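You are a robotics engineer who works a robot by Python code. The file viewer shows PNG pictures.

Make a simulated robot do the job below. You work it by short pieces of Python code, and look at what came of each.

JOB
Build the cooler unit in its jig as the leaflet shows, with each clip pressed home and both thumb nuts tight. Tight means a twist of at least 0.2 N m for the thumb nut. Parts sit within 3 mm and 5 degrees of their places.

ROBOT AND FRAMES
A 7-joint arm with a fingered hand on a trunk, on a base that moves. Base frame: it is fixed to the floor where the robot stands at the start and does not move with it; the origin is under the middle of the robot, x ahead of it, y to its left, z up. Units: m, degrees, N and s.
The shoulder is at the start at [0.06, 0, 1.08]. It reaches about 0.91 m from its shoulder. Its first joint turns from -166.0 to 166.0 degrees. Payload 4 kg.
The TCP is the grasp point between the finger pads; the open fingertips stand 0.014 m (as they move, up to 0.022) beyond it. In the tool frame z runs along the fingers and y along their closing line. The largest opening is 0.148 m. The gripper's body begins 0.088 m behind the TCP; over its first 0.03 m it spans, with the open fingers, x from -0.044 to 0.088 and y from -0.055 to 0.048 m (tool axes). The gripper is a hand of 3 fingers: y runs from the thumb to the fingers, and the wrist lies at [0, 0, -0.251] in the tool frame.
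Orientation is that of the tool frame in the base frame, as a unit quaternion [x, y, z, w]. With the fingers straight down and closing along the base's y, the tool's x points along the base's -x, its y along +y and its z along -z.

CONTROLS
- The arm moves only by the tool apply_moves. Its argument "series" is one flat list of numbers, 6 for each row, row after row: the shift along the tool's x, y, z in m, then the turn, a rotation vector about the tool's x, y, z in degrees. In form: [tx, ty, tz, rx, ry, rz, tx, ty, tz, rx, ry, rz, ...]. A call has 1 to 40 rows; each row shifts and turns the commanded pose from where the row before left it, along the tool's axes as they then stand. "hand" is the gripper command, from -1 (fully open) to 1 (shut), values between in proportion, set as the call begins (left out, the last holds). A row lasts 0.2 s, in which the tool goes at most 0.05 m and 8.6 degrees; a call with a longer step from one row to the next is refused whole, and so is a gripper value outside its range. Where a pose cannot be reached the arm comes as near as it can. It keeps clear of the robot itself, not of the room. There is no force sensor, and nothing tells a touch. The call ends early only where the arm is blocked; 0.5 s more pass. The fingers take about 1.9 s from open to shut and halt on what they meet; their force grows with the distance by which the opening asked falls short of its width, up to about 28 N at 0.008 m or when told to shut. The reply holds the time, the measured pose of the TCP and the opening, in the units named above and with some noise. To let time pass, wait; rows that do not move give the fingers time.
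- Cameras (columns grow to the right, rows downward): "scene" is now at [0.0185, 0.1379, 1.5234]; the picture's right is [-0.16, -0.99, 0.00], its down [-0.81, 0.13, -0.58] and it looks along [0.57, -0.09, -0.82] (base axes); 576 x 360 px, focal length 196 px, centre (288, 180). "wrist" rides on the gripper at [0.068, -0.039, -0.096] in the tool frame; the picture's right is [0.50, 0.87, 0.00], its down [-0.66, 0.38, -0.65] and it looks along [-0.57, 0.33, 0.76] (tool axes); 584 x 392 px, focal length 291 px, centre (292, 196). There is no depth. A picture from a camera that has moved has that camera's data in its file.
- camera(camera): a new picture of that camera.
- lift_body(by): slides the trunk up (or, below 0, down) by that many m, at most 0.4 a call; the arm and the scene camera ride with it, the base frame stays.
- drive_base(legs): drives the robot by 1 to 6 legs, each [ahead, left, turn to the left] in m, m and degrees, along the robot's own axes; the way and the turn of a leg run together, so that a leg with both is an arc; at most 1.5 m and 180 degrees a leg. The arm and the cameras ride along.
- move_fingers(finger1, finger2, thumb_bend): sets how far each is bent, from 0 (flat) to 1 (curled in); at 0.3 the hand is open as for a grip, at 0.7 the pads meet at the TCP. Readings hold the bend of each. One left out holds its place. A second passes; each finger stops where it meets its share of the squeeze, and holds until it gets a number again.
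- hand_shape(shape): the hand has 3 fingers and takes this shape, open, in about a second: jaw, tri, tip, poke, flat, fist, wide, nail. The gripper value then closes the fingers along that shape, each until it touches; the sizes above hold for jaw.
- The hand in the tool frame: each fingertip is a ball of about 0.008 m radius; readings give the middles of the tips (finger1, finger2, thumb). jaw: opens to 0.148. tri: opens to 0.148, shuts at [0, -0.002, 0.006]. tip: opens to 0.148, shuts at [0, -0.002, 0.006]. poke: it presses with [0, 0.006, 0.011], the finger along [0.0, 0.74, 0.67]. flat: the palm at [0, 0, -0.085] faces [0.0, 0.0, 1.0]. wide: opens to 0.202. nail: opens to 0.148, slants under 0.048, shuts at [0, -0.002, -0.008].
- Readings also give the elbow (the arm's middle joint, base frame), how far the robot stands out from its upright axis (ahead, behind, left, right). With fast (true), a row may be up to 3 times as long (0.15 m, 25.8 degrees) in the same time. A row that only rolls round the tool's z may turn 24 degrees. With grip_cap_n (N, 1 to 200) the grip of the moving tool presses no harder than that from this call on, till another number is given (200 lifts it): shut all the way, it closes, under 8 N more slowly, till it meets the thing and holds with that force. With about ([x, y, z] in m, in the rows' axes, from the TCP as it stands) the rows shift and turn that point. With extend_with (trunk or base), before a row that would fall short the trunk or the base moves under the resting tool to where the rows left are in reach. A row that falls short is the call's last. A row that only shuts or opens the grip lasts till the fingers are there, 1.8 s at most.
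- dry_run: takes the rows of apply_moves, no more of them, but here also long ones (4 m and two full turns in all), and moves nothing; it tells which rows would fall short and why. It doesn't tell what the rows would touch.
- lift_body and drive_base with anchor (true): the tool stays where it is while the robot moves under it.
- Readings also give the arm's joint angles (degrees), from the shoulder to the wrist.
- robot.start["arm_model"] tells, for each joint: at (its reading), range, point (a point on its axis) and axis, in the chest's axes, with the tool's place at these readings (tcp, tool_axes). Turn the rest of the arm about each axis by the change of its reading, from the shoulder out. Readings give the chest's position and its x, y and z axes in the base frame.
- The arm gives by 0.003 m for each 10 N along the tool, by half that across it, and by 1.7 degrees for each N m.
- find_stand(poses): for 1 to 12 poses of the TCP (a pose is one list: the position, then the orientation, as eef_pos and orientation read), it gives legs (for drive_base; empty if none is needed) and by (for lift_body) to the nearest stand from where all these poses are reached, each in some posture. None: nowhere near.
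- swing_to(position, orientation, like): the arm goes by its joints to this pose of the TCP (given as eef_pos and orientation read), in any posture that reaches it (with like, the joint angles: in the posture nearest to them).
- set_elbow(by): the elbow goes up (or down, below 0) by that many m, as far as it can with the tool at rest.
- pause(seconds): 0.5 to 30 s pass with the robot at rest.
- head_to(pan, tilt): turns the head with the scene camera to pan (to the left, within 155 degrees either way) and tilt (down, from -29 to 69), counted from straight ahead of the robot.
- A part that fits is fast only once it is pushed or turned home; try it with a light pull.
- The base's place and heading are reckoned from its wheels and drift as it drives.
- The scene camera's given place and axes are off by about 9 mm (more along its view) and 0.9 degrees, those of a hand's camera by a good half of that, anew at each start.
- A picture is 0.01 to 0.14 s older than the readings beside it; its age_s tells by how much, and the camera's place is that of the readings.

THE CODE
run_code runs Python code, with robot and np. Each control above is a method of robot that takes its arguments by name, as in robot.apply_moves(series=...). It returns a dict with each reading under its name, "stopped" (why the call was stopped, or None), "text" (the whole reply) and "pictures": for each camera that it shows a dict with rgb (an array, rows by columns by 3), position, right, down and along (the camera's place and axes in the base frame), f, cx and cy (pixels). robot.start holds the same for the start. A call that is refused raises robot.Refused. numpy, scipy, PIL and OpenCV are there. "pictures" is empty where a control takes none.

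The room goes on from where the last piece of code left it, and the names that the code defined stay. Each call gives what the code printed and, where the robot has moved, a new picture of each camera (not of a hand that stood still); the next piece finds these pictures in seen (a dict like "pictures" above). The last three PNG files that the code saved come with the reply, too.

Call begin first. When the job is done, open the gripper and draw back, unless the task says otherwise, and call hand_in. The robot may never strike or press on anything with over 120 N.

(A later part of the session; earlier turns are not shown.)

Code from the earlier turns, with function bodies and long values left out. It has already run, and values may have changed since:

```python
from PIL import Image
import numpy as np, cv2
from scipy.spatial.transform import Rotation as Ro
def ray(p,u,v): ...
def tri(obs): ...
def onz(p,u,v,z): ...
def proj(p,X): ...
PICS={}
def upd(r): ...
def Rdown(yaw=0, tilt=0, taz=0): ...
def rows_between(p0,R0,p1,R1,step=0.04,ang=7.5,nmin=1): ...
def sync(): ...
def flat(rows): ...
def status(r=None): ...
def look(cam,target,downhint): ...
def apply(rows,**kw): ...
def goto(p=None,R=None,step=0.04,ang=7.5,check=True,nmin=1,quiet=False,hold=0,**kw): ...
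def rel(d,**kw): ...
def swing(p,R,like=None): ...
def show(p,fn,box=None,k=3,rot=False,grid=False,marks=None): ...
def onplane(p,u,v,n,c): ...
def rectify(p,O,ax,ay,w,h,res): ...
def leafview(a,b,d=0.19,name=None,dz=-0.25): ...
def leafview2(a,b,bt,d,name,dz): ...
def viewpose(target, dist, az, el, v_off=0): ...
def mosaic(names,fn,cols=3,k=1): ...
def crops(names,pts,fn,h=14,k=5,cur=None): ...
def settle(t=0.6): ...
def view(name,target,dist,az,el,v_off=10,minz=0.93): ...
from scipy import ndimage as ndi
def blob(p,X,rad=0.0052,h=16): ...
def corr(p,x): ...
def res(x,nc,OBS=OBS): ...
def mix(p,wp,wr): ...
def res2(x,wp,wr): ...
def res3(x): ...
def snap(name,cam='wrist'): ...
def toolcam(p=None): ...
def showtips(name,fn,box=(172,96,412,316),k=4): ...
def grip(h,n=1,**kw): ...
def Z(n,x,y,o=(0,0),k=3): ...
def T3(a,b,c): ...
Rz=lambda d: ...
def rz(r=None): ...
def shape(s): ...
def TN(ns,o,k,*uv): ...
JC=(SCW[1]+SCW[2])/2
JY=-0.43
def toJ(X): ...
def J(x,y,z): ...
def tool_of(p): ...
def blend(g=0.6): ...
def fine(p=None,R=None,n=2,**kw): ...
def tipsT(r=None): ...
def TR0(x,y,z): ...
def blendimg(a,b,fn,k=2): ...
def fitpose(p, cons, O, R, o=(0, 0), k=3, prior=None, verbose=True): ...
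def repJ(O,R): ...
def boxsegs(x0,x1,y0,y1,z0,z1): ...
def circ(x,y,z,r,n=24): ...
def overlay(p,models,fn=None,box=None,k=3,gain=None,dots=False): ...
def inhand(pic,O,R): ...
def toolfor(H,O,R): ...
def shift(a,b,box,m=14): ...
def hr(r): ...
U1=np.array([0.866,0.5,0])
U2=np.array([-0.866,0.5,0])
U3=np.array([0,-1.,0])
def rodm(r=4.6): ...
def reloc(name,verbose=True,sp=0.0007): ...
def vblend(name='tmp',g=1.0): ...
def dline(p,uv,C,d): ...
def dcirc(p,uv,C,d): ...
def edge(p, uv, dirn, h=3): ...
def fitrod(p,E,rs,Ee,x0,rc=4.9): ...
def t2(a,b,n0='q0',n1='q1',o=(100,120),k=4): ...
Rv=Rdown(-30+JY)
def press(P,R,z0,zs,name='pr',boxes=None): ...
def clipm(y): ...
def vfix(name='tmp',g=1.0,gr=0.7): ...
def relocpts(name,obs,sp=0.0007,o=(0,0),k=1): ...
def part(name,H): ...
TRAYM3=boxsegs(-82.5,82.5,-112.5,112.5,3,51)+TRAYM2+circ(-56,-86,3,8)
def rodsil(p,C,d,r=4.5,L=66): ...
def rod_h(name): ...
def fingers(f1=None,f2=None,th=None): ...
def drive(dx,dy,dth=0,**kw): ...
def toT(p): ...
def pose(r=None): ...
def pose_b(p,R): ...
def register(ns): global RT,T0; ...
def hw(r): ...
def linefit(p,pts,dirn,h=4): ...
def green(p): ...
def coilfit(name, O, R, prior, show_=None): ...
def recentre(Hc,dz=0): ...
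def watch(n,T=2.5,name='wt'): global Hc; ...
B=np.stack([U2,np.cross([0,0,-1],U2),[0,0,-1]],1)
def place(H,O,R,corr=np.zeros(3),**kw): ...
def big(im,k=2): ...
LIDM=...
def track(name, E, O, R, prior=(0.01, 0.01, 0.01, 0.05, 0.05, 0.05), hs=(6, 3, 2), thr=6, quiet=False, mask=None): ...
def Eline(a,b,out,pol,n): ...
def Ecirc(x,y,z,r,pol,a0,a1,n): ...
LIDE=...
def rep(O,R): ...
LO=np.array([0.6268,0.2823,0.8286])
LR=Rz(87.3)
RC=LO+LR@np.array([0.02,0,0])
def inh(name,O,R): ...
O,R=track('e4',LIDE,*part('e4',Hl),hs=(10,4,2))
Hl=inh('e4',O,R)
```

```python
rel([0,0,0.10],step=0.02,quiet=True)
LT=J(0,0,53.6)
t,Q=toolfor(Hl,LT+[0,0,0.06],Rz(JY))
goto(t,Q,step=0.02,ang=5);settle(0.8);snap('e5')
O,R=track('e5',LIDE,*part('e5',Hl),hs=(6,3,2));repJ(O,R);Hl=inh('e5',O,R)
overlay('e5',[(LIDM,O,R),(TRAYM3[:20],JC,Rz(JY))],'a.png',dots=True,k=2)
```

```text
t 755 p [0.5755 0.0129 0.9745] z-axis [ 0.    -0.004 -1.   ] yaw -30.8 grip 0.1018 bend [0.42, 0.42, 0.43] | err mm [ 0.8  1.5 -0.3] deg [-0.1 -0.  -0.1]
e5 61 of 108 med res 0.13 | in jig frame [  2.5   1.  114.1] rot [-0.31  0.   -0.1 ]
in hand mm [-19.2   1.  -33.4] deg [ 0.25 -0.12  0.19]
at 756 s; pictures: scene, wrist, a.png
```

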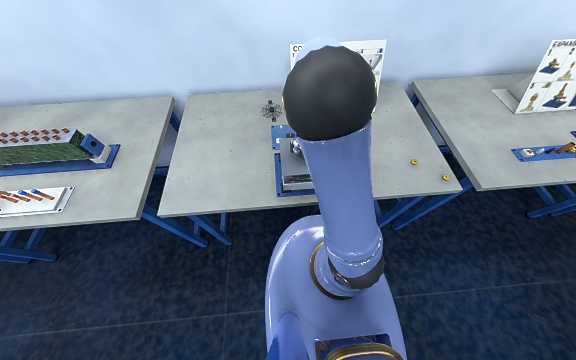

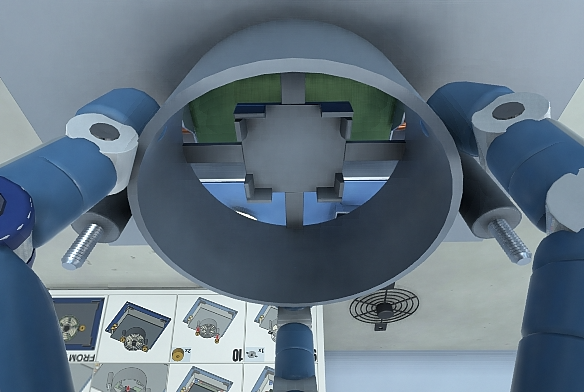

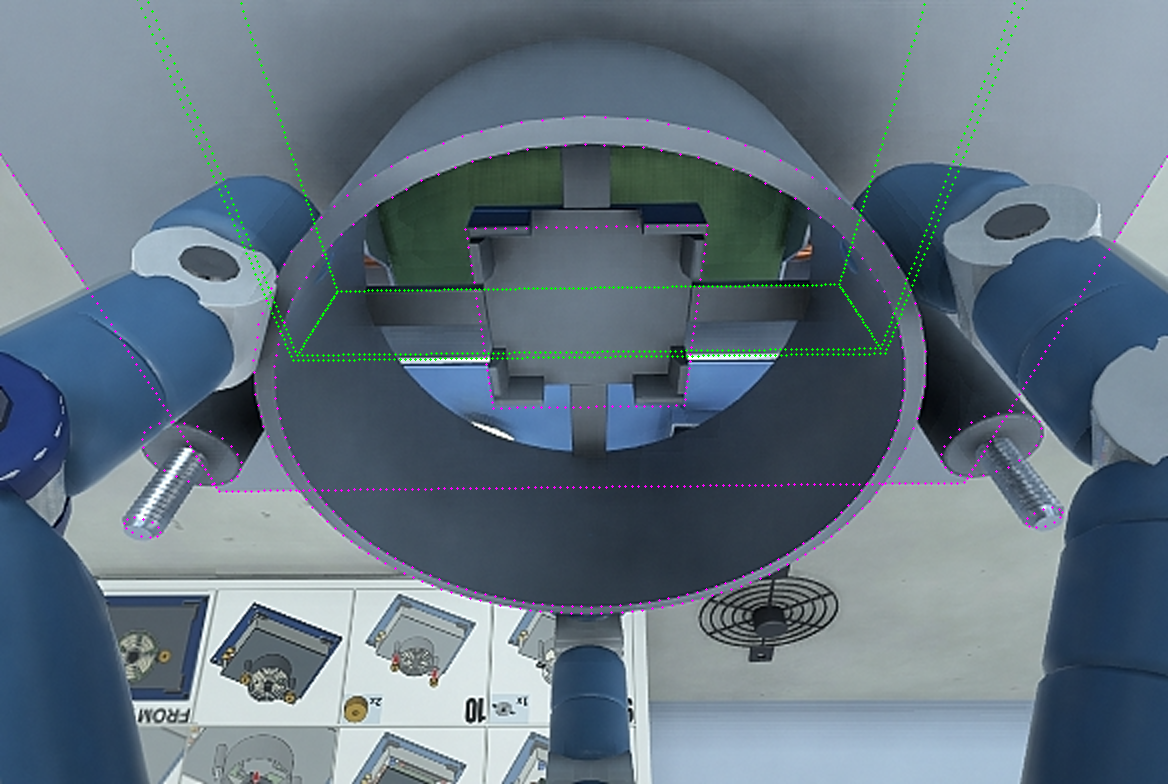

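```python
TRE=[]
for pol,x,y in ((-1,85,115),(1,82.5,112.5)):
    TRE+=Eline((x,-108,51),(x,108,51),(1,0,0),pol,24)+Eline((-78,y,51),(78,y,51),(0,1,0),pol,16)+Eline((-78,-y,51),(18,-y,51),(0,-1,0),pol,10)+Eline((68,-y,51),(78,-y,51),(0,-1,0),pol,3)+Eline((-x,-108,51),(-x,108,51),(-1,0,0),pol,24)
for n in ('o1','o2','o3'):
    O,R=track(n,TRE,JC,Rz(JY),prior=(0.003,0.003,0.0005,0.002,0.002,0.02),hs=(3,2.5,2));repJ(O,R)
show('e5','a.png',box=(180,150,420,215),k=5)
overlay('e5',[(LIDM,*part('e5',Hl)),(TRAYM3[:20],JC,Rz(JY))],'b.png',box=(180,150,420,215),dots=True,k=5);
```

```text
o1 69 of 154 med res 0.19 | in jig frame [-0.  -0.5 -0.5] rot [ 0.   -0.03  0.06]
o2 98 of 154 med res 0.11 | in jig frame [ 1.5 -1.2 -0.9] rot [ 0.02 -0.07 -0.08]
o3 96 of 154 med res 0.19 | in jig frame [ 1.6 -0.3  0.2] rot [ 0.13 -0.12  0.07]
at 756 s; pictures: a.png, b.png
```

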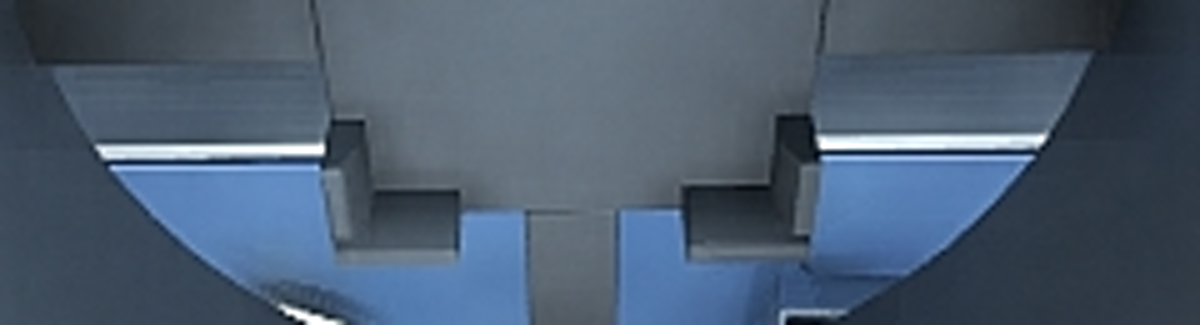

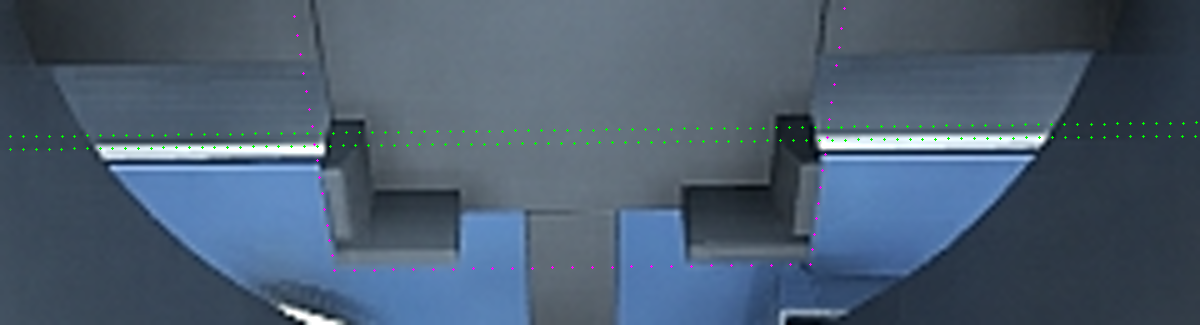

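```python
def lidw(name='e6'):
    global Hl
    settle(0.5);snap(name);O,R=track(name,LIDE,*part(name,Hl),hs=(6,3,2));repJ(O,R);Hl=inh(name,O,R);return O,R
Hl0=Hl
for dz in (25,12):
    place(Hl0,J(0.6,-1.3,53.6+dz),Rz(JY),step=0.008,quiet=True);lidw()
overlay('e6',[(LIDM,*part('e6',Hl)),(TRAYM3[:20],J(1.3,-0.6,0),Rz(JY))],'a.png',dots=True,k=2);
snap('s','scene');show('s','b.png',box=(250,120,370,210),k=8)
```

```text
e6 61 of 108 med res 0.14 | in jig frame [ 1.7 -2.1 79.6] rot [-0.22  0.04  0.22]
in hand mm [-19.3   1.  -33.3] deg [ 0.32 -0.07  0.49]
e6 65 of 108 med res 0.15 | in jig frame [ 1.3 -0.6 66.8] rot [-0.27  0.02  0.09]
in hand mm [-19.2   1.1 -33.3] deg [ 0.3  -0.11  0.39]
at 759 s; pictures: scene, wrist, a.png, b.png
```

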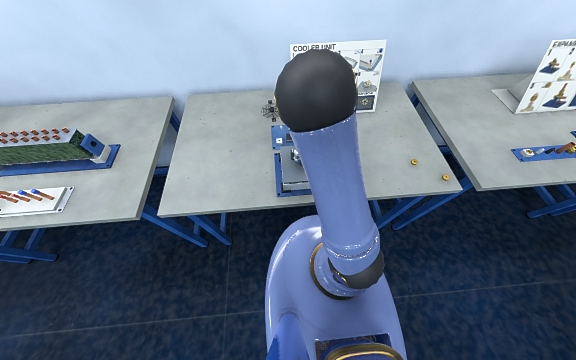

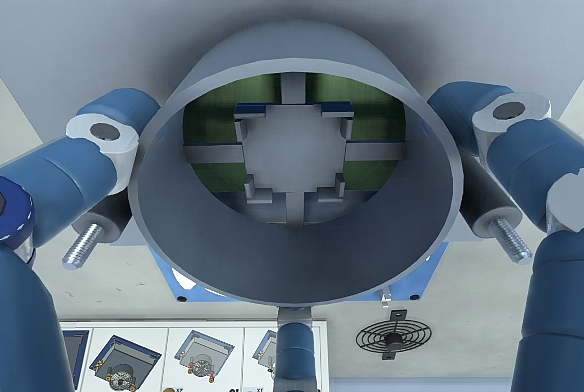

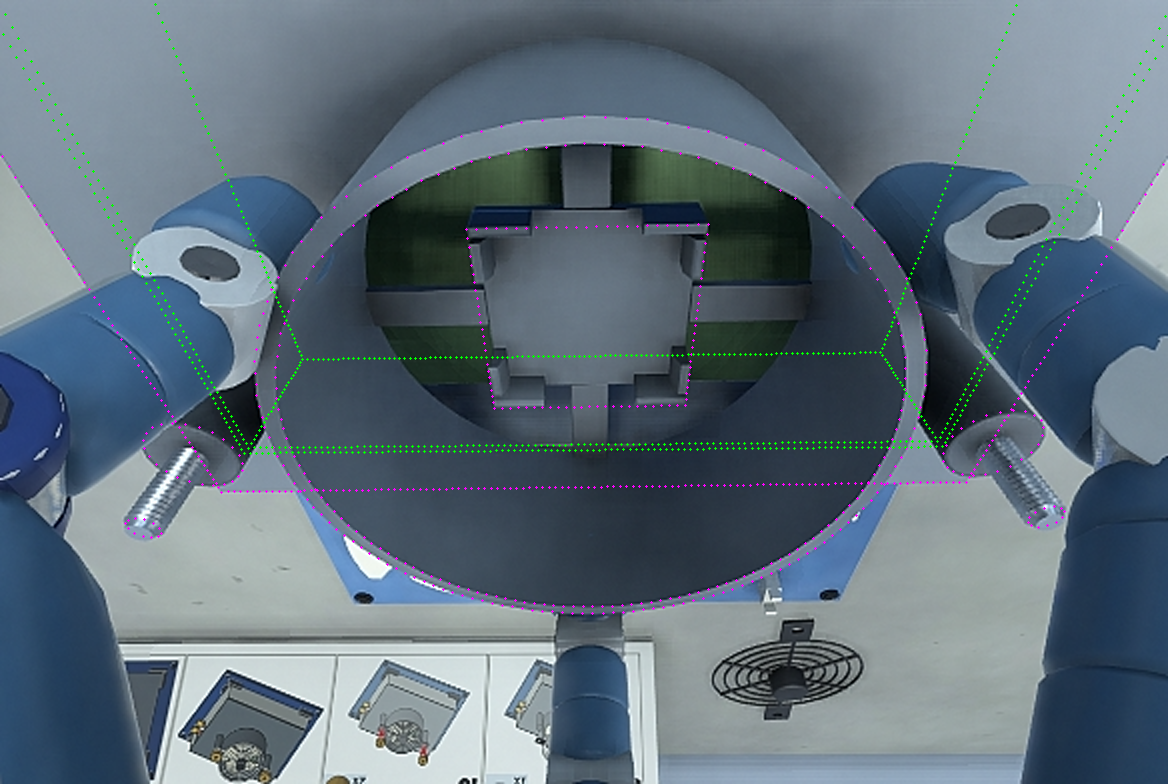

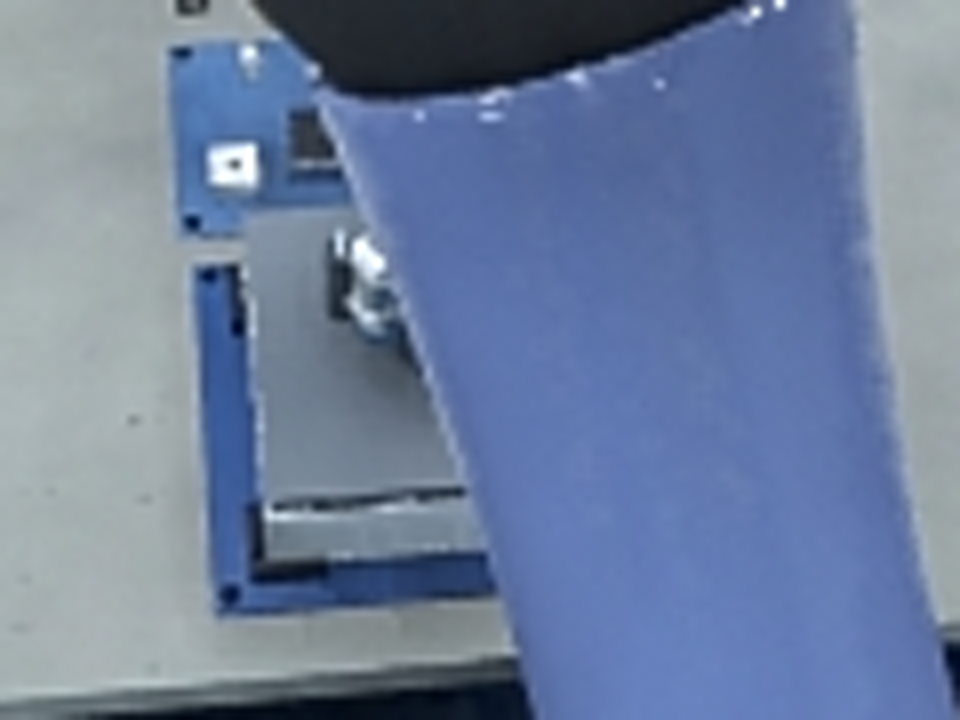

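```python
for dz in (8,5,3,1,-0.5):
    place(Hl0,J(0.6,-1.3,53.6+dz),Rz(JY),step=0.003,quiet=True,check=False);print('dz',dz,end=' ');O,R=lidw()
    h=B.T@Hl[0]*1000
    if h[2]>-32.3 or toJ(O)[2]>53.6+dz+2.8: print('resists');break
status()
```

```text
dz 8 e6 64 of 108 med res 0.13 | in jig frame [ 1.2 -1.1 62.4] rot [-0.21  0.03  0.19]
in hand mm [-19.3   1.1 -33.3] deg [ 0.31 -0.1   0.43]
dz 5 e6 62 of 108 med res 0.18 | in jig frame [ 2.7 -1.2 59. ] rot [-0.12 -0.12  0.38]
in hand mm [-19.1   1.6 -33.6] deg [ 0.4  -0.21  0.65]
dz 3 e6 59 of 108 med res 0.14 | in jig frame [ 1.9 -1.6 56.5] rot [-0.11  0.04  0.25]
in hand mm [-19.    1.7 -33.5] deg [ 0.39 -0.13  0.47]
dz 1 e6 62 of 108 med res 0.14 | in jig frame [ 0.8  0.1 55.3] rot [-0.03 -0.    0.24]
in hand mm [-19.    1.7 -33.5] deg [ 0.44 -0.14  0.46]
dz -0.5 e6 62 of 108 med res 0.10 | in jig frame [ 0.8  0.2 55. ] rot [ 0.03 -0.04  0.16]
in hand mm [-19.    1.7 -33.3] deg [ 0.44 -0.1   0.38]
t 765 p [0.5745 0.0106 0.9158] z-axis [ 0.    -0.004 -1.   ] yaw -30.6 grip 0.1025 bend [0.42, 0.42, 0.44] | err mm [-0.   1.3  1.4] deg [-0.  -0.1 -0. ]
at 765 s; pictures: scene, wrist
```

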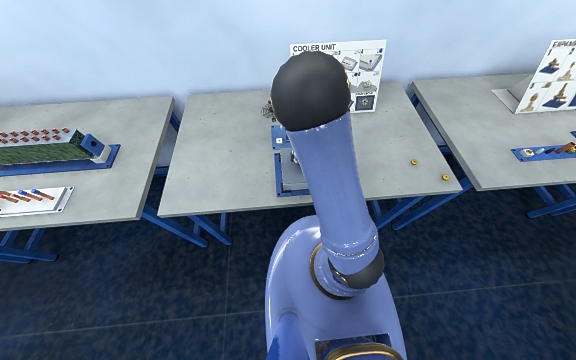

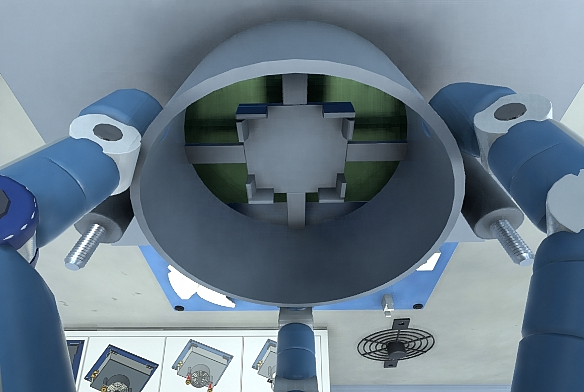

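```python
grip(hr(70));grip(-1);settle(0.5);snap('e7')
O,R=track('e7',LIDE,J(1,0,54),Rz(JY));repJ(O,R)
rel([0,0,0.05],step=0.015,quiet=True)
goto(J(-10,0,170),Rv,quiet=True);settle(0.8);snap('e8');reloc('e8')
O,R=track('e8',LIDE,J(1,0,54),Rz(JY));repJ(O,R)
overlay('e8',[(LIDM,O,R)],'a.png',dots=True,k=2);
```

```text
e7 62 of 108 med res 0.11 | in jig frame [ 0.7 -0.7 54.3] rot [ 0.    0.   -0.09]
e8 2 landmarks, shift mm [-0. -0.  0.] res [-0.  -0.1  0.   0.1]
e8 100 of 108 med res 0.13 | in jig frame [ 1.4 -1.2 55.1] rot [0.01 0.19 0.05]
at 771 s; pictures: scene, wrist, a.png
```

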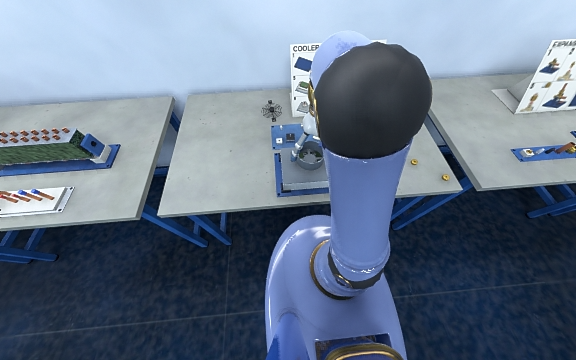

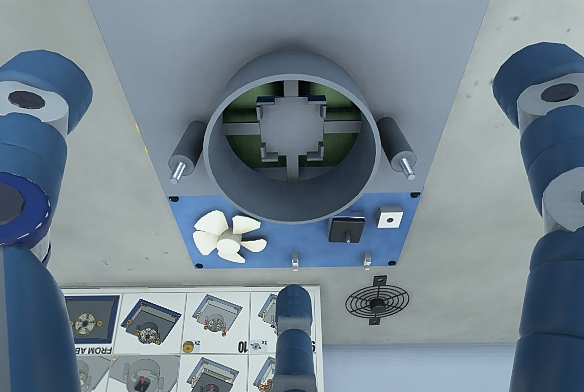

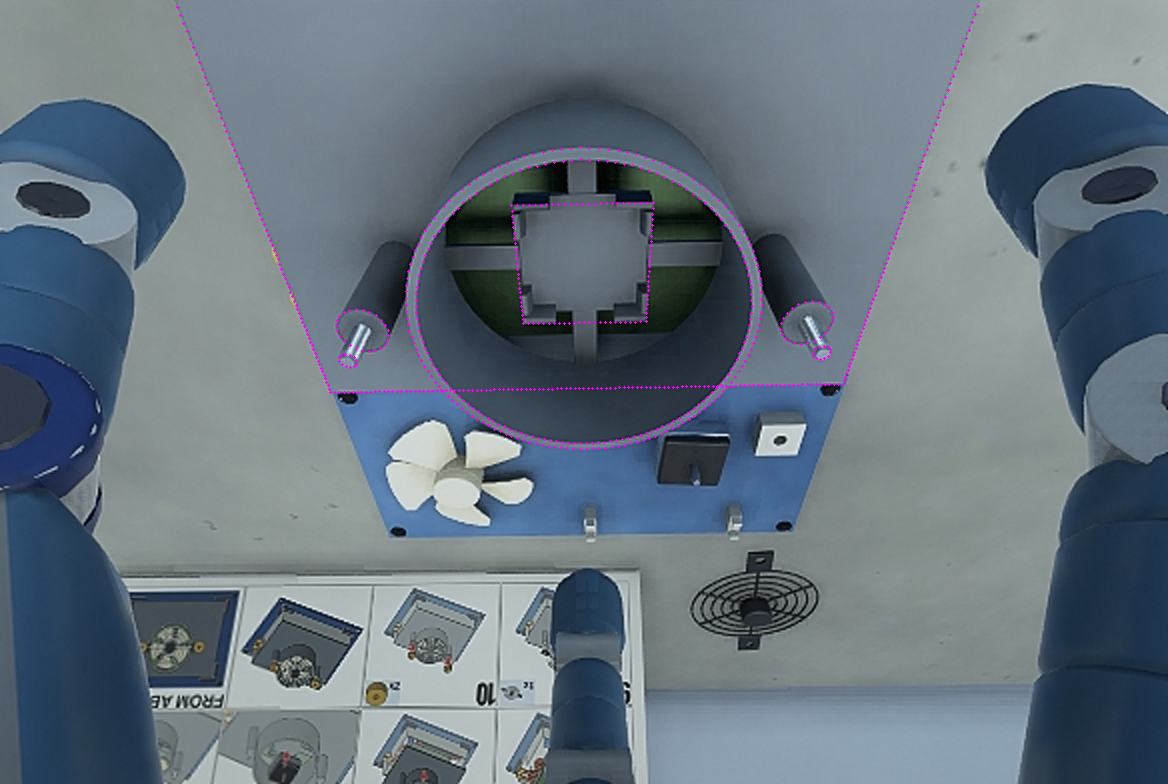

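```python
show('pc0','b.png',k=2,grid=20)
try:
    view('e9',J(0,115,45),0.22,-80,35,10,minz=0.90)
except Exception as e: print('ERR',e)
status()
```

```text
t 774 p [0.5427 0.1956 0.9441] z-axis [ 0.065 -0.4   -0.914] yaw -108.0 grip 0.1477 bend [0.3, 0.3, 0.3] | err mm [-0.3  0.6  0.6] deg [ 0.1  0.2 -0.1]
at 774 s; pictures: scene, wrist, b.png
```

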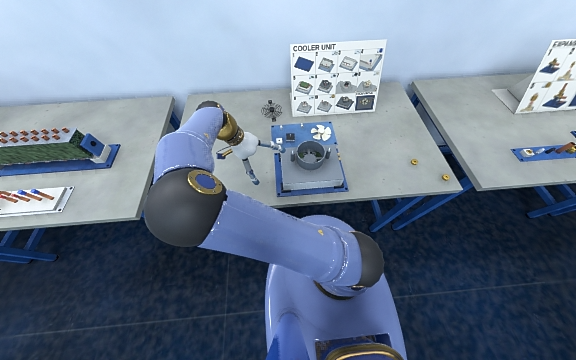

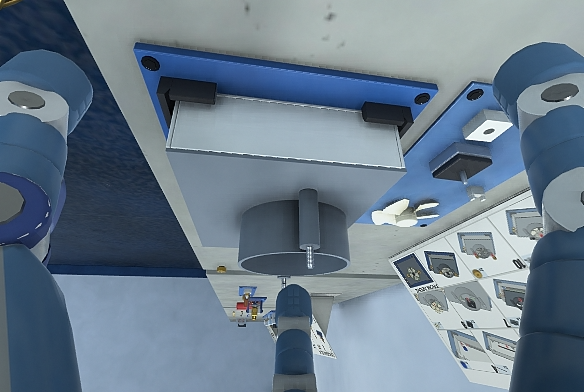

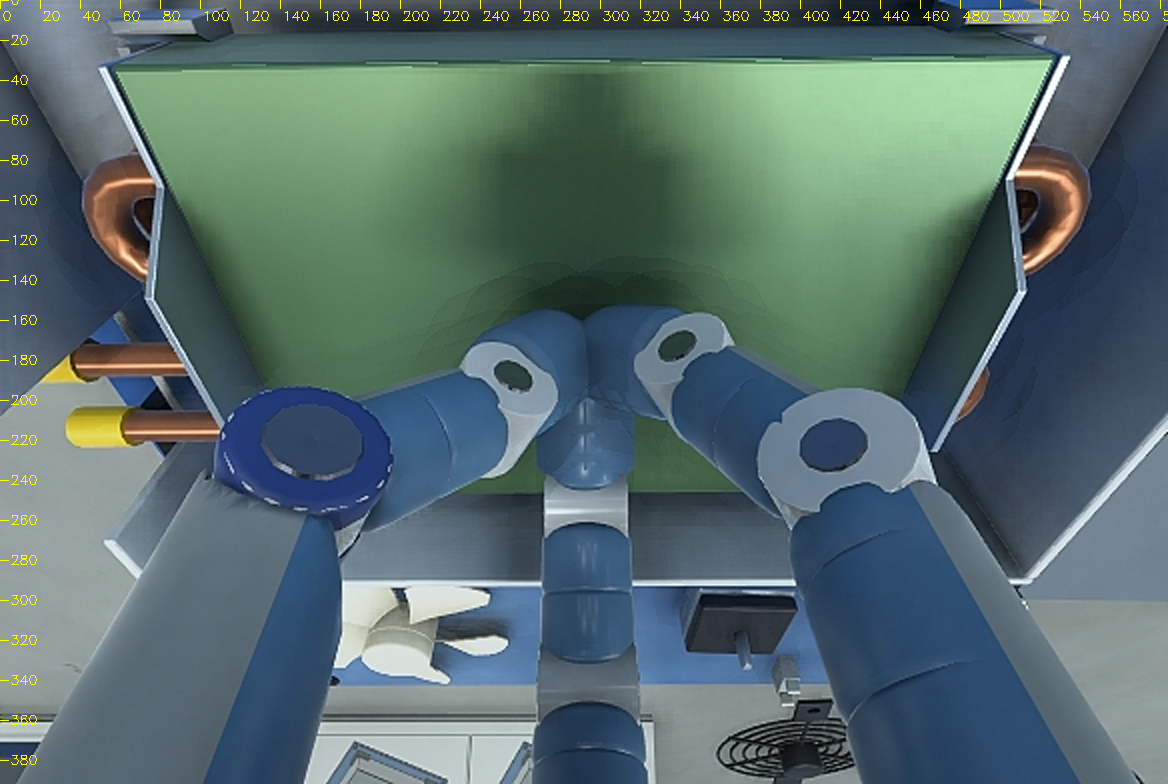

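```python
show('e9','a.png',box=(130,40,520,290),k=3)
p=PICS['pc0'];t,Q=tool_of('pc0')
def inplane(p,uv,U,off):
    t,Q=tool_of(p);o,d=ray(p,*uv);o=Q.T@(o-t);d=Q.T@d
    n=np.cross(U,[0,0,1]);n=n*np.sign(n@o)
    s=(off-n@o)/(n@d);X=o+s*d;return round(X@U*1000,1),round(X[2]*1000,1)
print(U1,U2,U3)
print('f1',inplane(p,(338.5,172),U1,0.009),inplane(p,(416,222),U1,0.011))
print('th',inplane(p,(256.5,188),U3,0.010),inplane(p,(156,220),U3,0.012))
```

```text
[0.866 0.5   0.   ] [-0.866  0.5    0.   ] [ 0. -1.  0.]
f1 (np.float64(22.4), np.float64(-9.0)) (np.float64(37.3), np.float64(-40.2))
th (np.float64(18.2), np.float64(-14.9)) (np.float64(39.8), np.float64(-40.7))
at 774 s; pictures: a.png
```

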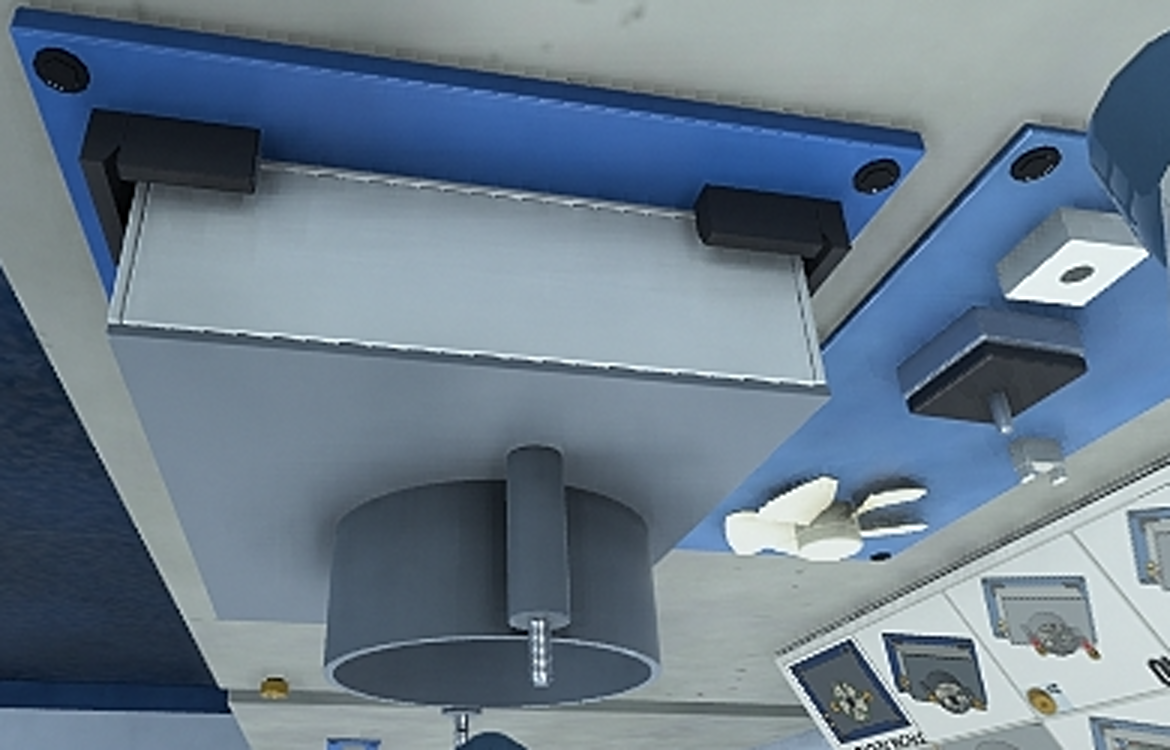

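```python
goto(J(20,110,190),Rdown(-70),quiet=True)
grip(1,grip_cap_n=200)
goto(J(20.3,-1.3,170),Rv,quiet=True)
goto(J(20.3,-1.3,110),Rv,step=0.02,quiet=True)
ns=press((20.3,-1.3),Rv,80,[74,71,68,65,62,60],'pl')
goto(J(20.3,-1.3,80),Rv,step=0.008,quiet=True);settle(0.5);snap('plE')
for n in ['pl0','pl60','plE']:
    O,R=track(n,LIDE,J(1,-0.8,54.3),Rz(JY));repJ(O,R)
goto(J(20.3,-1.3,150),Rv,step=0.02,quiet=True)
show('pl60','a.png',k=2)
```

```text
74 tool z 74.7 err [ 0.2 -0.2  0.7] r [6.  6.6 5. ] z [5.  5.7 4.8]
71 tool z 73.1 err [ 1.  -0.1  2.1] r [6.  6.6 5. ] z [5.  5.7 4.8]
68 tool z 69.5 err [1.1 0.3 1.5] r [6.  6.6 5. ] z [5.  5.7 4.8]
65 tool z 69.2 err [0.8 0.5 4.2] r [6.  5.9 5. ] z [5.  4.9 4.8]
62 tool z 69.0 err [ 0.7 -0.1  7. ] r [7.1 5.9 5. ] z [5.2 4.9 4.8]
60 tool z 69.0 err [ 0.8 -0.1  9. ] r [7.1 5.9 4.9] z [5.2 4.9 5. ]
pl0 52 of 108 med res 0.09 | in jig frame [ 1.2 -1.1 54.5] rot [-0.06  0.09  0.06]
pl60 50 of 108 med res 0.13 | in jig frame [ 1.6 -0.6 54.4] rot [ 0.04  0.04 -0.2 ]
plE 56 of 108 med res 0.14 | in jig frame [ 1.2 -0.3 55.2] rot [-0.04  0.08 -0.14]
at 796 s; pictures: scene, wrist, a.png
```

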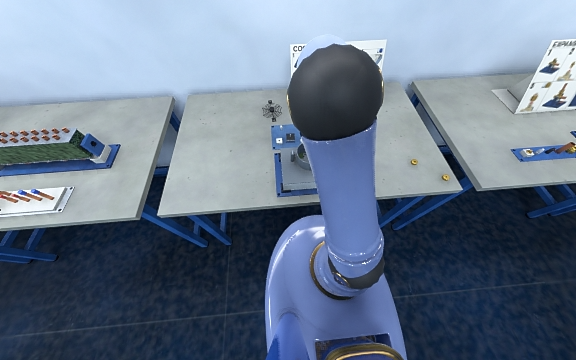

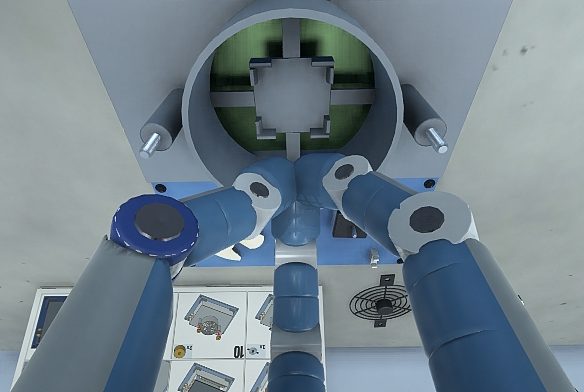

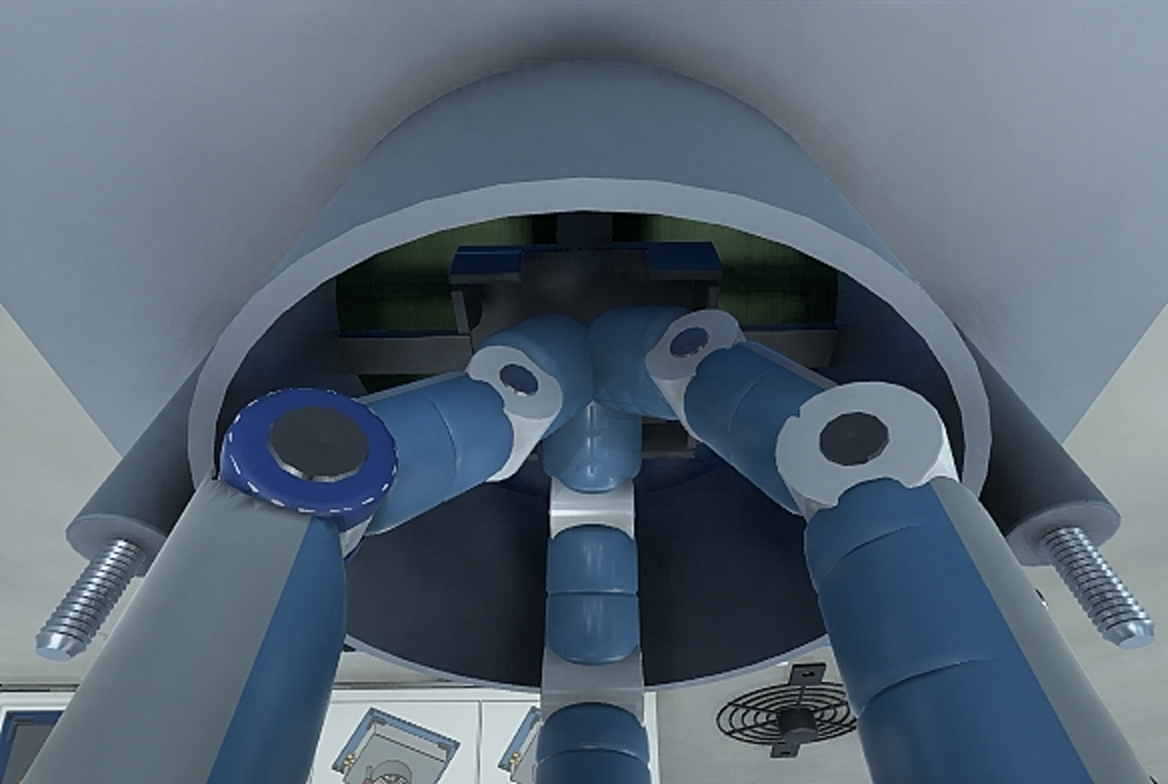

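```python
LIDP=J(1.2,-0.7,54.4)
grip(hr(45))
MO=np.array([0.7370,0.0731,0.8437])
goto(MO+[-0.02,0,0.13],Rv,quiet=True)
goto(MO+[0.0,0,0.065],Rv,quiet=True);settle(0.8);snap('m1');reloc('m1')
goto(MO+[0.0,0.0,0.065],Rdown(-120),quiet=True);settle(0.8);snap('m2');reloc('m2')
MOM=boxsegs(-20,20,-20,20,0,-19.7)+circ(0,0,13.6,2.5,12)+circ(0,0,0,2.5,12)
def around(name,X,h=60):
    u=proj(PICS[name],X);return (int(u[0]-h),int(u[1]-h),int(u[0]+h),int(u[1]+h))
a=overlay('m1',[(MOM,MO,Rz(-4))],None,box=around('m1',MO),dots=True,k=5)
b=overlay('m2',[(MOM,MO,Rz(-4))],None,box=around('m2',MO),dots=True,k=5)
Image.fromarray(np.hstack([a,b])).save('a.png');print(around('m1',MO),around('m2',MO))
```

```text
m1 2 landmarks, shift mm [-0.1 -0.8 -0.2] res [-0.  -0.  -0.1  0. ]
m2 3 landmarks, shift mm [ 0.1 -0.  -0.4] res [ 0.1  0.   0.  -0.  -0.1 -0.1]
(232, 61, 352, 181) (229, 59, 349, 179)
at 803 s; pictures: scene, wrist, a.png
```

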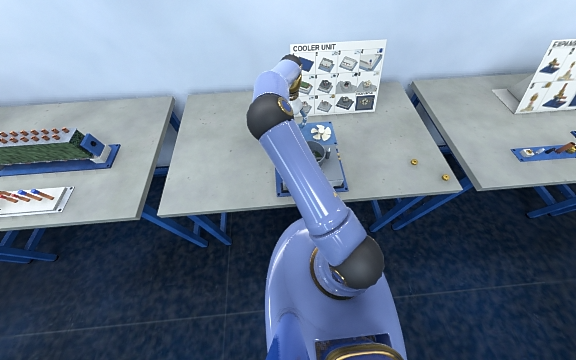

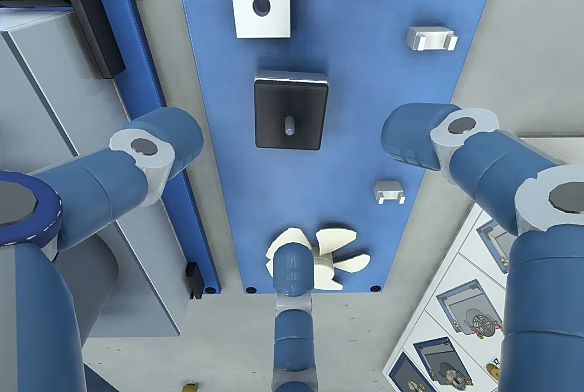

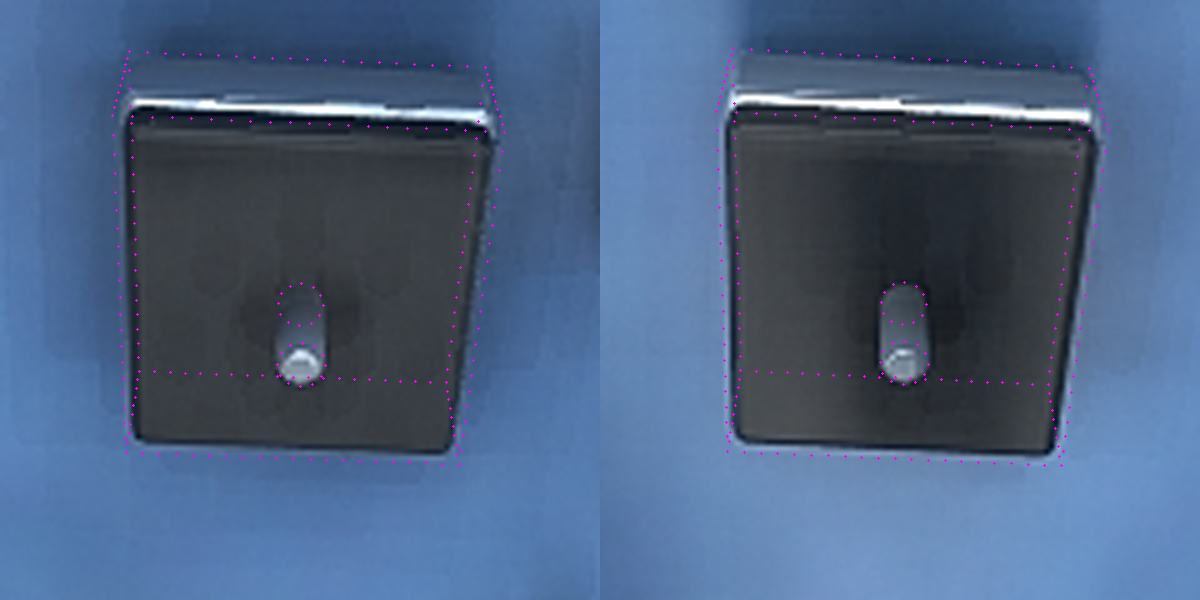

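```python
MOE=Eline((19,-15,0),(19,15,0),(1,0,0),1,10)+Eline((-15,19,0),(15,19,0),(0,1,0),1,10)+Eline((-15,-19,0),(15,-19,0),(0,-1,0),1,10)
MOE2=Eline((19,-15,0),(19,15,0),(1,0,0),1,10)+Eline((-19,-15,0),(-19,15,0),(-1,0,0),1,10)+Eline((-15,-19,0),(15,-19,0),(0,-1,0),1,10)
pr=(0.003,0.003,0.0003,0.001,0.001,0.1)
rep(*track('m1',MOE,MO,Rz(-4),prior=pr,hs=(3,2)));rep(*track('m2',MOE2,MO,Rz(-4),prior=pr,hs=(3,2)))
print(tri([PICS['m1'],PICS['m2']],[(232+300/5,61+365/5),(229+303/5,59+363/5)]) if False else TN(['m1','m2'],(0,0),1,(232+300/5,61+365/5),(229+303/5,59+363/5)))
goto(MO+[0.0,0.0,0.065],Rdown(-75),quiet=True)
Rm=Rdown(-34)
goto(MO+[0.0,0.0,0.045],Rm,quiet=True);grip(hr(20));
goto(MO+[-0.0005,-0.0005,0.018],Rm,step=0.008);settle(0.6);snap('m3');print(rz())
MOM=boxsegs(-19,19,-19,19,0,0)+boxsegs(-20,20,-20,20,-19.7,-19.7)+circ(0,0,13.6,2.5,12)+circ(0,0,0,2.5,12)
overlay('m3',[(MOM,MO,Rz(-4))],'a.png',box=(190,70,400,260),dots=True,k=5);
```

```text
m1 30 of 30 med res 0.16 | [0.7365 0.073  0.844 ] [ 0.   -0.   -4.27]
m2 30 of 30 med res 0.19 | [0.7369 0.0739 0.8448] [ 0.   -0.   -4.25]
(array([0.7369, 0.073 , 0.8572]), [0.0001, 0.0001])
t 809 p [0.7374 0.0713 0.8627] z-axis [-0.001  0.003 -1.   ] yaw -34.2 grip 0.0247 bend [0.64, 0.64, 0.63] | err mm [ 0.9 -1.3  1. ] deg [ 0.2  0.1 -0.2]
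r [19.6 18.9 19.5] z [5.9 6.1 6.4]
at 810 s; pictures: scene, wrist, a.png
```

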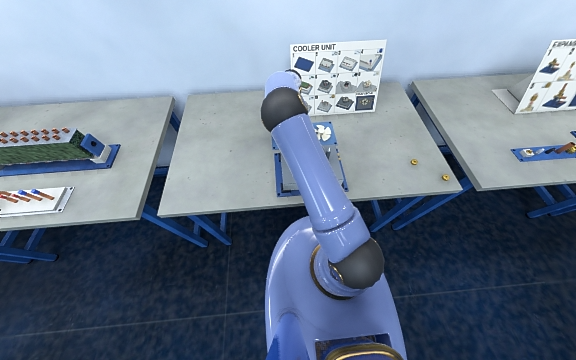

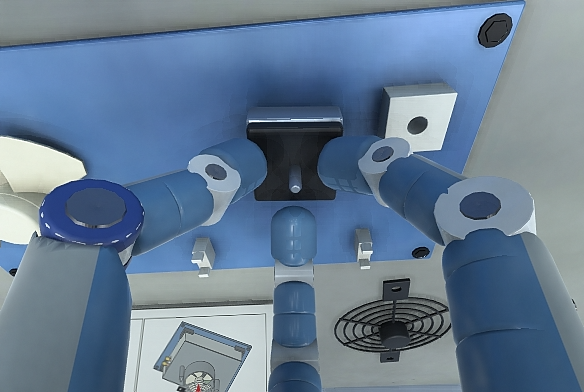

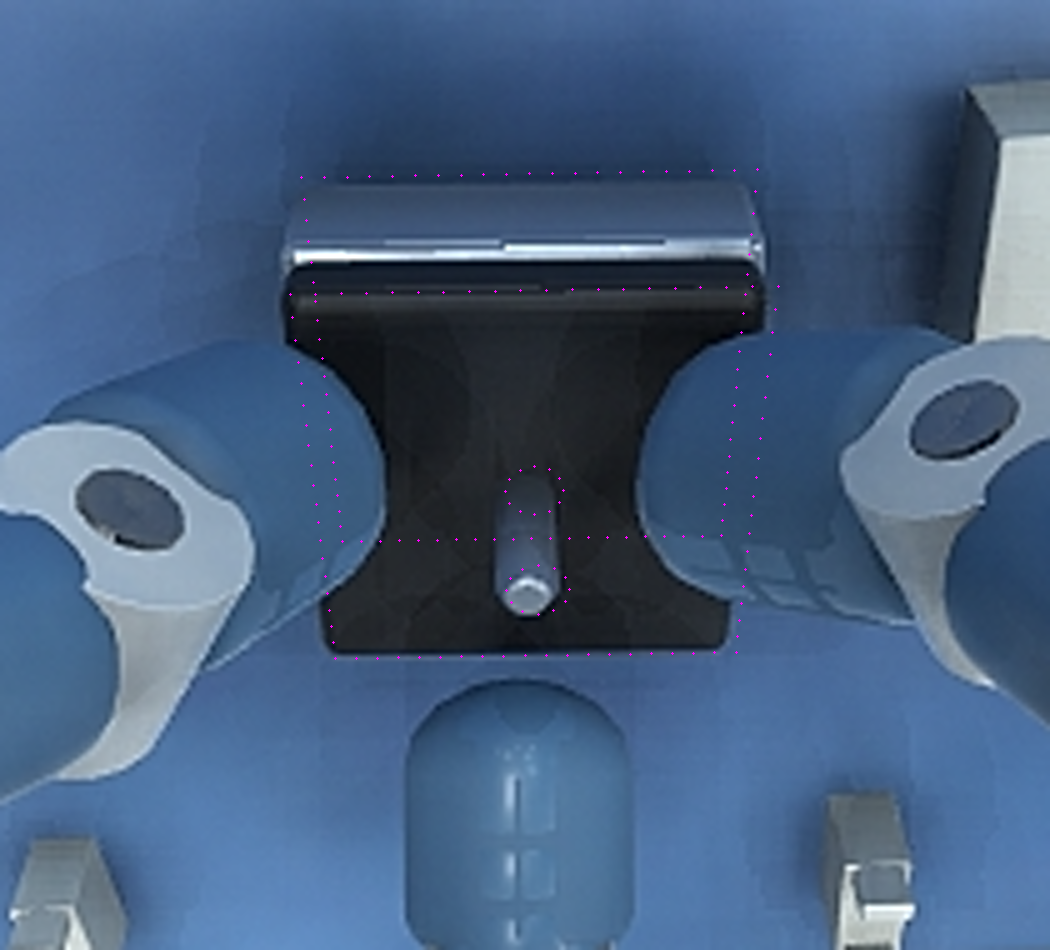

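```python
X=onz(PICS['m3'],190+527/5,70+593/5,0.8574);t,Q=tool_of('m3');d=X-t;print('shaft rel. TCP',(d*1000).round(1))
print('axis at shaft',((Q.T@d)*1000).round(1))
dd=Q@np.r_[(Q.T@d)[:2],0]
rel([dd[0],dd[1],-0.0028],step=0.003);settle(0.5)
grip(1,grip_cap_n=10);settle(0.6);snap('m4');print(rz())
rel([0,0,0.012],step=0.003,quiet=True);settle(0.8);snap('m5');print(rz())
a=overlay('m4',[(MOM,MO,Rz(-4))],None,box=(210,70,380,260),dots=True,k=4)
b=overlay('m5',[(MOM,MO+[0,0,0.012],Rz(-4))],None,box=(210,70,380,260),dots=True,k=4)
Image.fromarray(np.hstack([a,b])).save('a.png')
```

```text
shaft rel. TCP [-0.6  1.4 -5.5]
axis at shaft [1.3 0.8 5.5]
t 810 p [0.737  0.0735 0.8583] z-axis [-0.001  0.003 -1.   ] yaw -34.2 grip 0.0247 bend [0.64, 0.64, 0.63] | err mm [ 1.1 -0.5 -0.6] deg [ 0.2  0.1 -0.2]
r [7.7 8.6 6.9] z [5.2 6.  4.5]
r [7.7 8.6 6.9] z [5.2 6.  4.5]
at 815 s; pictures: scene, wrist, a.png
```

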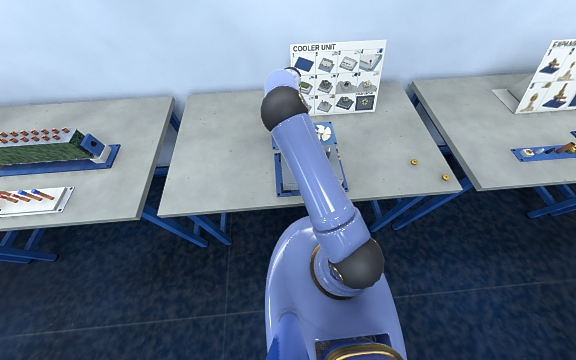

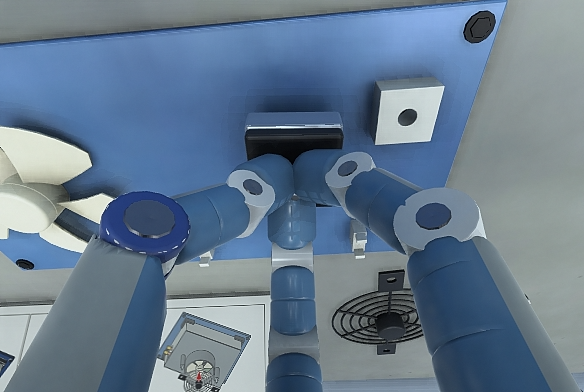

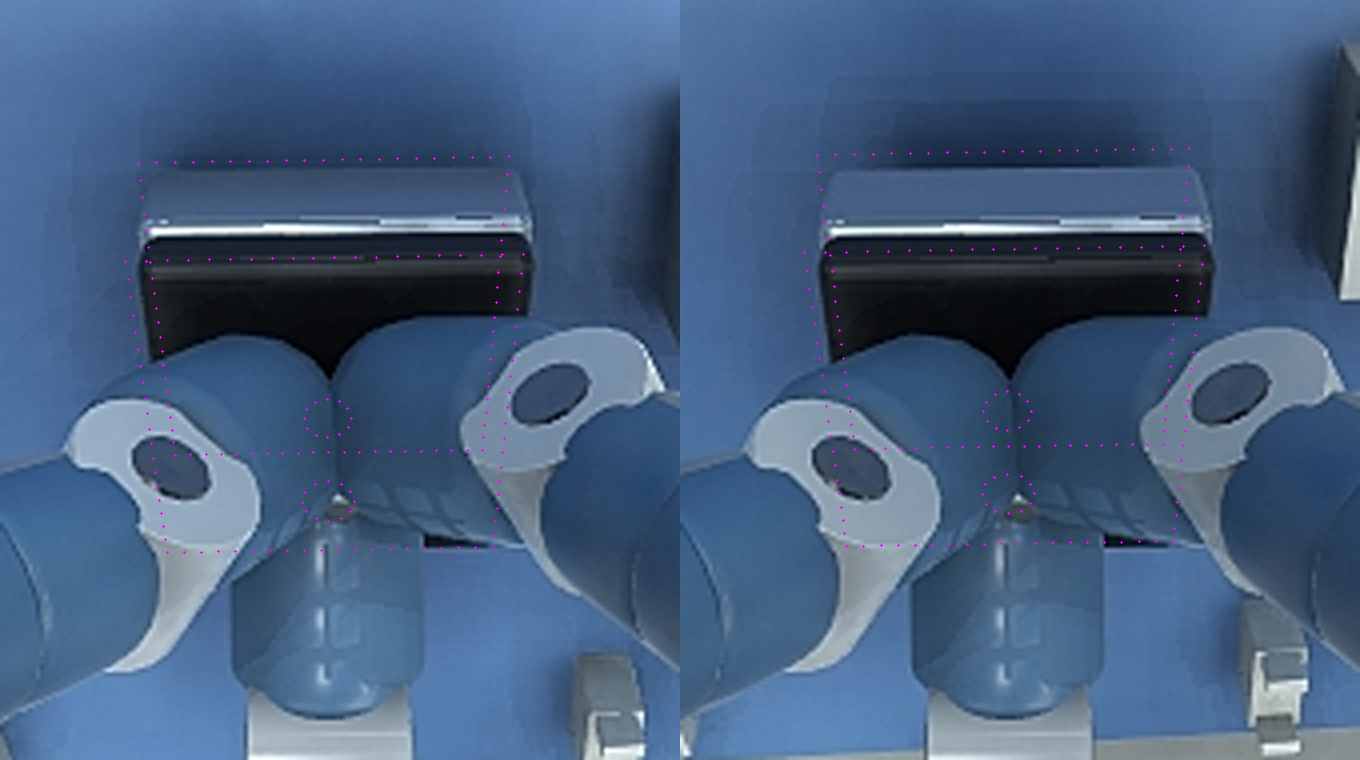

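```python
MOE3=Eline((19,-15,0),(19,15,0),(1,0,0),1,10)+Eline((-17,19,0),(-14,19,0),(0,1,0),1,3)+Eline((-17,-19,0),(-12,-19,0),(0,-1,0),1,4)+Eline((14,19,0),(16,19,0),(0,1,0),1,3)+Eline((14,-19,0),(16,-19,0),(0,-1,0),1,3)
O3,R3=track('m3',MOE3,MO,Rz(-4.25),prior=(0.003,0.003,0.0002,0.001,0.001,0.01),hs=(4,2));rep(O3,R3);H3=inh('m3',O3,R3)
# calibrate the bright seam line and the bottom edge
best=[]
for z in np.arange(-9,-1,0.25):
    u=proj(PICS['m3'],O3+R3@np.array([-19,0,z])/1000);best.append((abs(u[1]-(70+261/5)),z))
zs=min(best)[1];print('seam z',zs)
MOE4=Eline((19,10,0),(19,14,0),(1,0,0),1,5)+Eline((-17,19,0),(-13,19,0),(0,1,0),1,5)+Eline((-17,-19,0),(-9,-19,0),(0,-1,0),1,6)+Eline((-19,-16,zs),(-19,16,zs),(-1,0,0),1,14)
MOE4b=MOE3+Eline((-19,-16,zs),(-19,16,zs),(-1,0,0),1,14)
O,R=track('m3',MOE4b,O3,R3,prior=(0.003,0.003,0.002,0.001,0.001,0.05),hs=(3,2));rep(O,R);inh('m3',O,R)
for n,dz in (('m4',0),('m5',0.012)):
    O,R=track(n,MOE4,MO+[0.0005,0.001,dz],Rz(-4.25),prior=(0.003,0.003,0.001,0.005,0.005,0.05),hs=(4,3,2));rep(O,R);Hm=inh(n,O,R)
overlay('m5',[(MOM,O,R)],'a.png',box=(210,70,380,260),dots=True,k=5);
```

```text
m3 20 of 23 med res 0.13 | [0.7367 0.0723 0.8437] [-0.01  0.   -4.18]
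in hand mm [ -1.1   1.4 -19.2] deg [-0.02 -0.06 -0.01]
seam z -4.5
m3 34 of 37 med res 0.19 | [0.7365 0.0723 0.8438] [-0.   -0.01 -4.32]
in hand mm [ -1.3   1.4 -19. ] deg [-0.02 -0.07 -0.14]
m4 30 of 30 med res 0.09 | [0.7369 0.0741 0.8437] [ 0.03 -0.1  -4.31]
in hand mm [ -0.3   1.  -15.6] deg [-0.   -0.17 -0.13]
m5 30 of 30 med res 0.10 | [0.7376 0.0741 0.856 ] [-0.   -0.03 -4.35]
in hand mm [ -0.4   1.1 -15.4] deg [-0.03 -0.05 -0.17]
at 815 s; pictures: a.png
```

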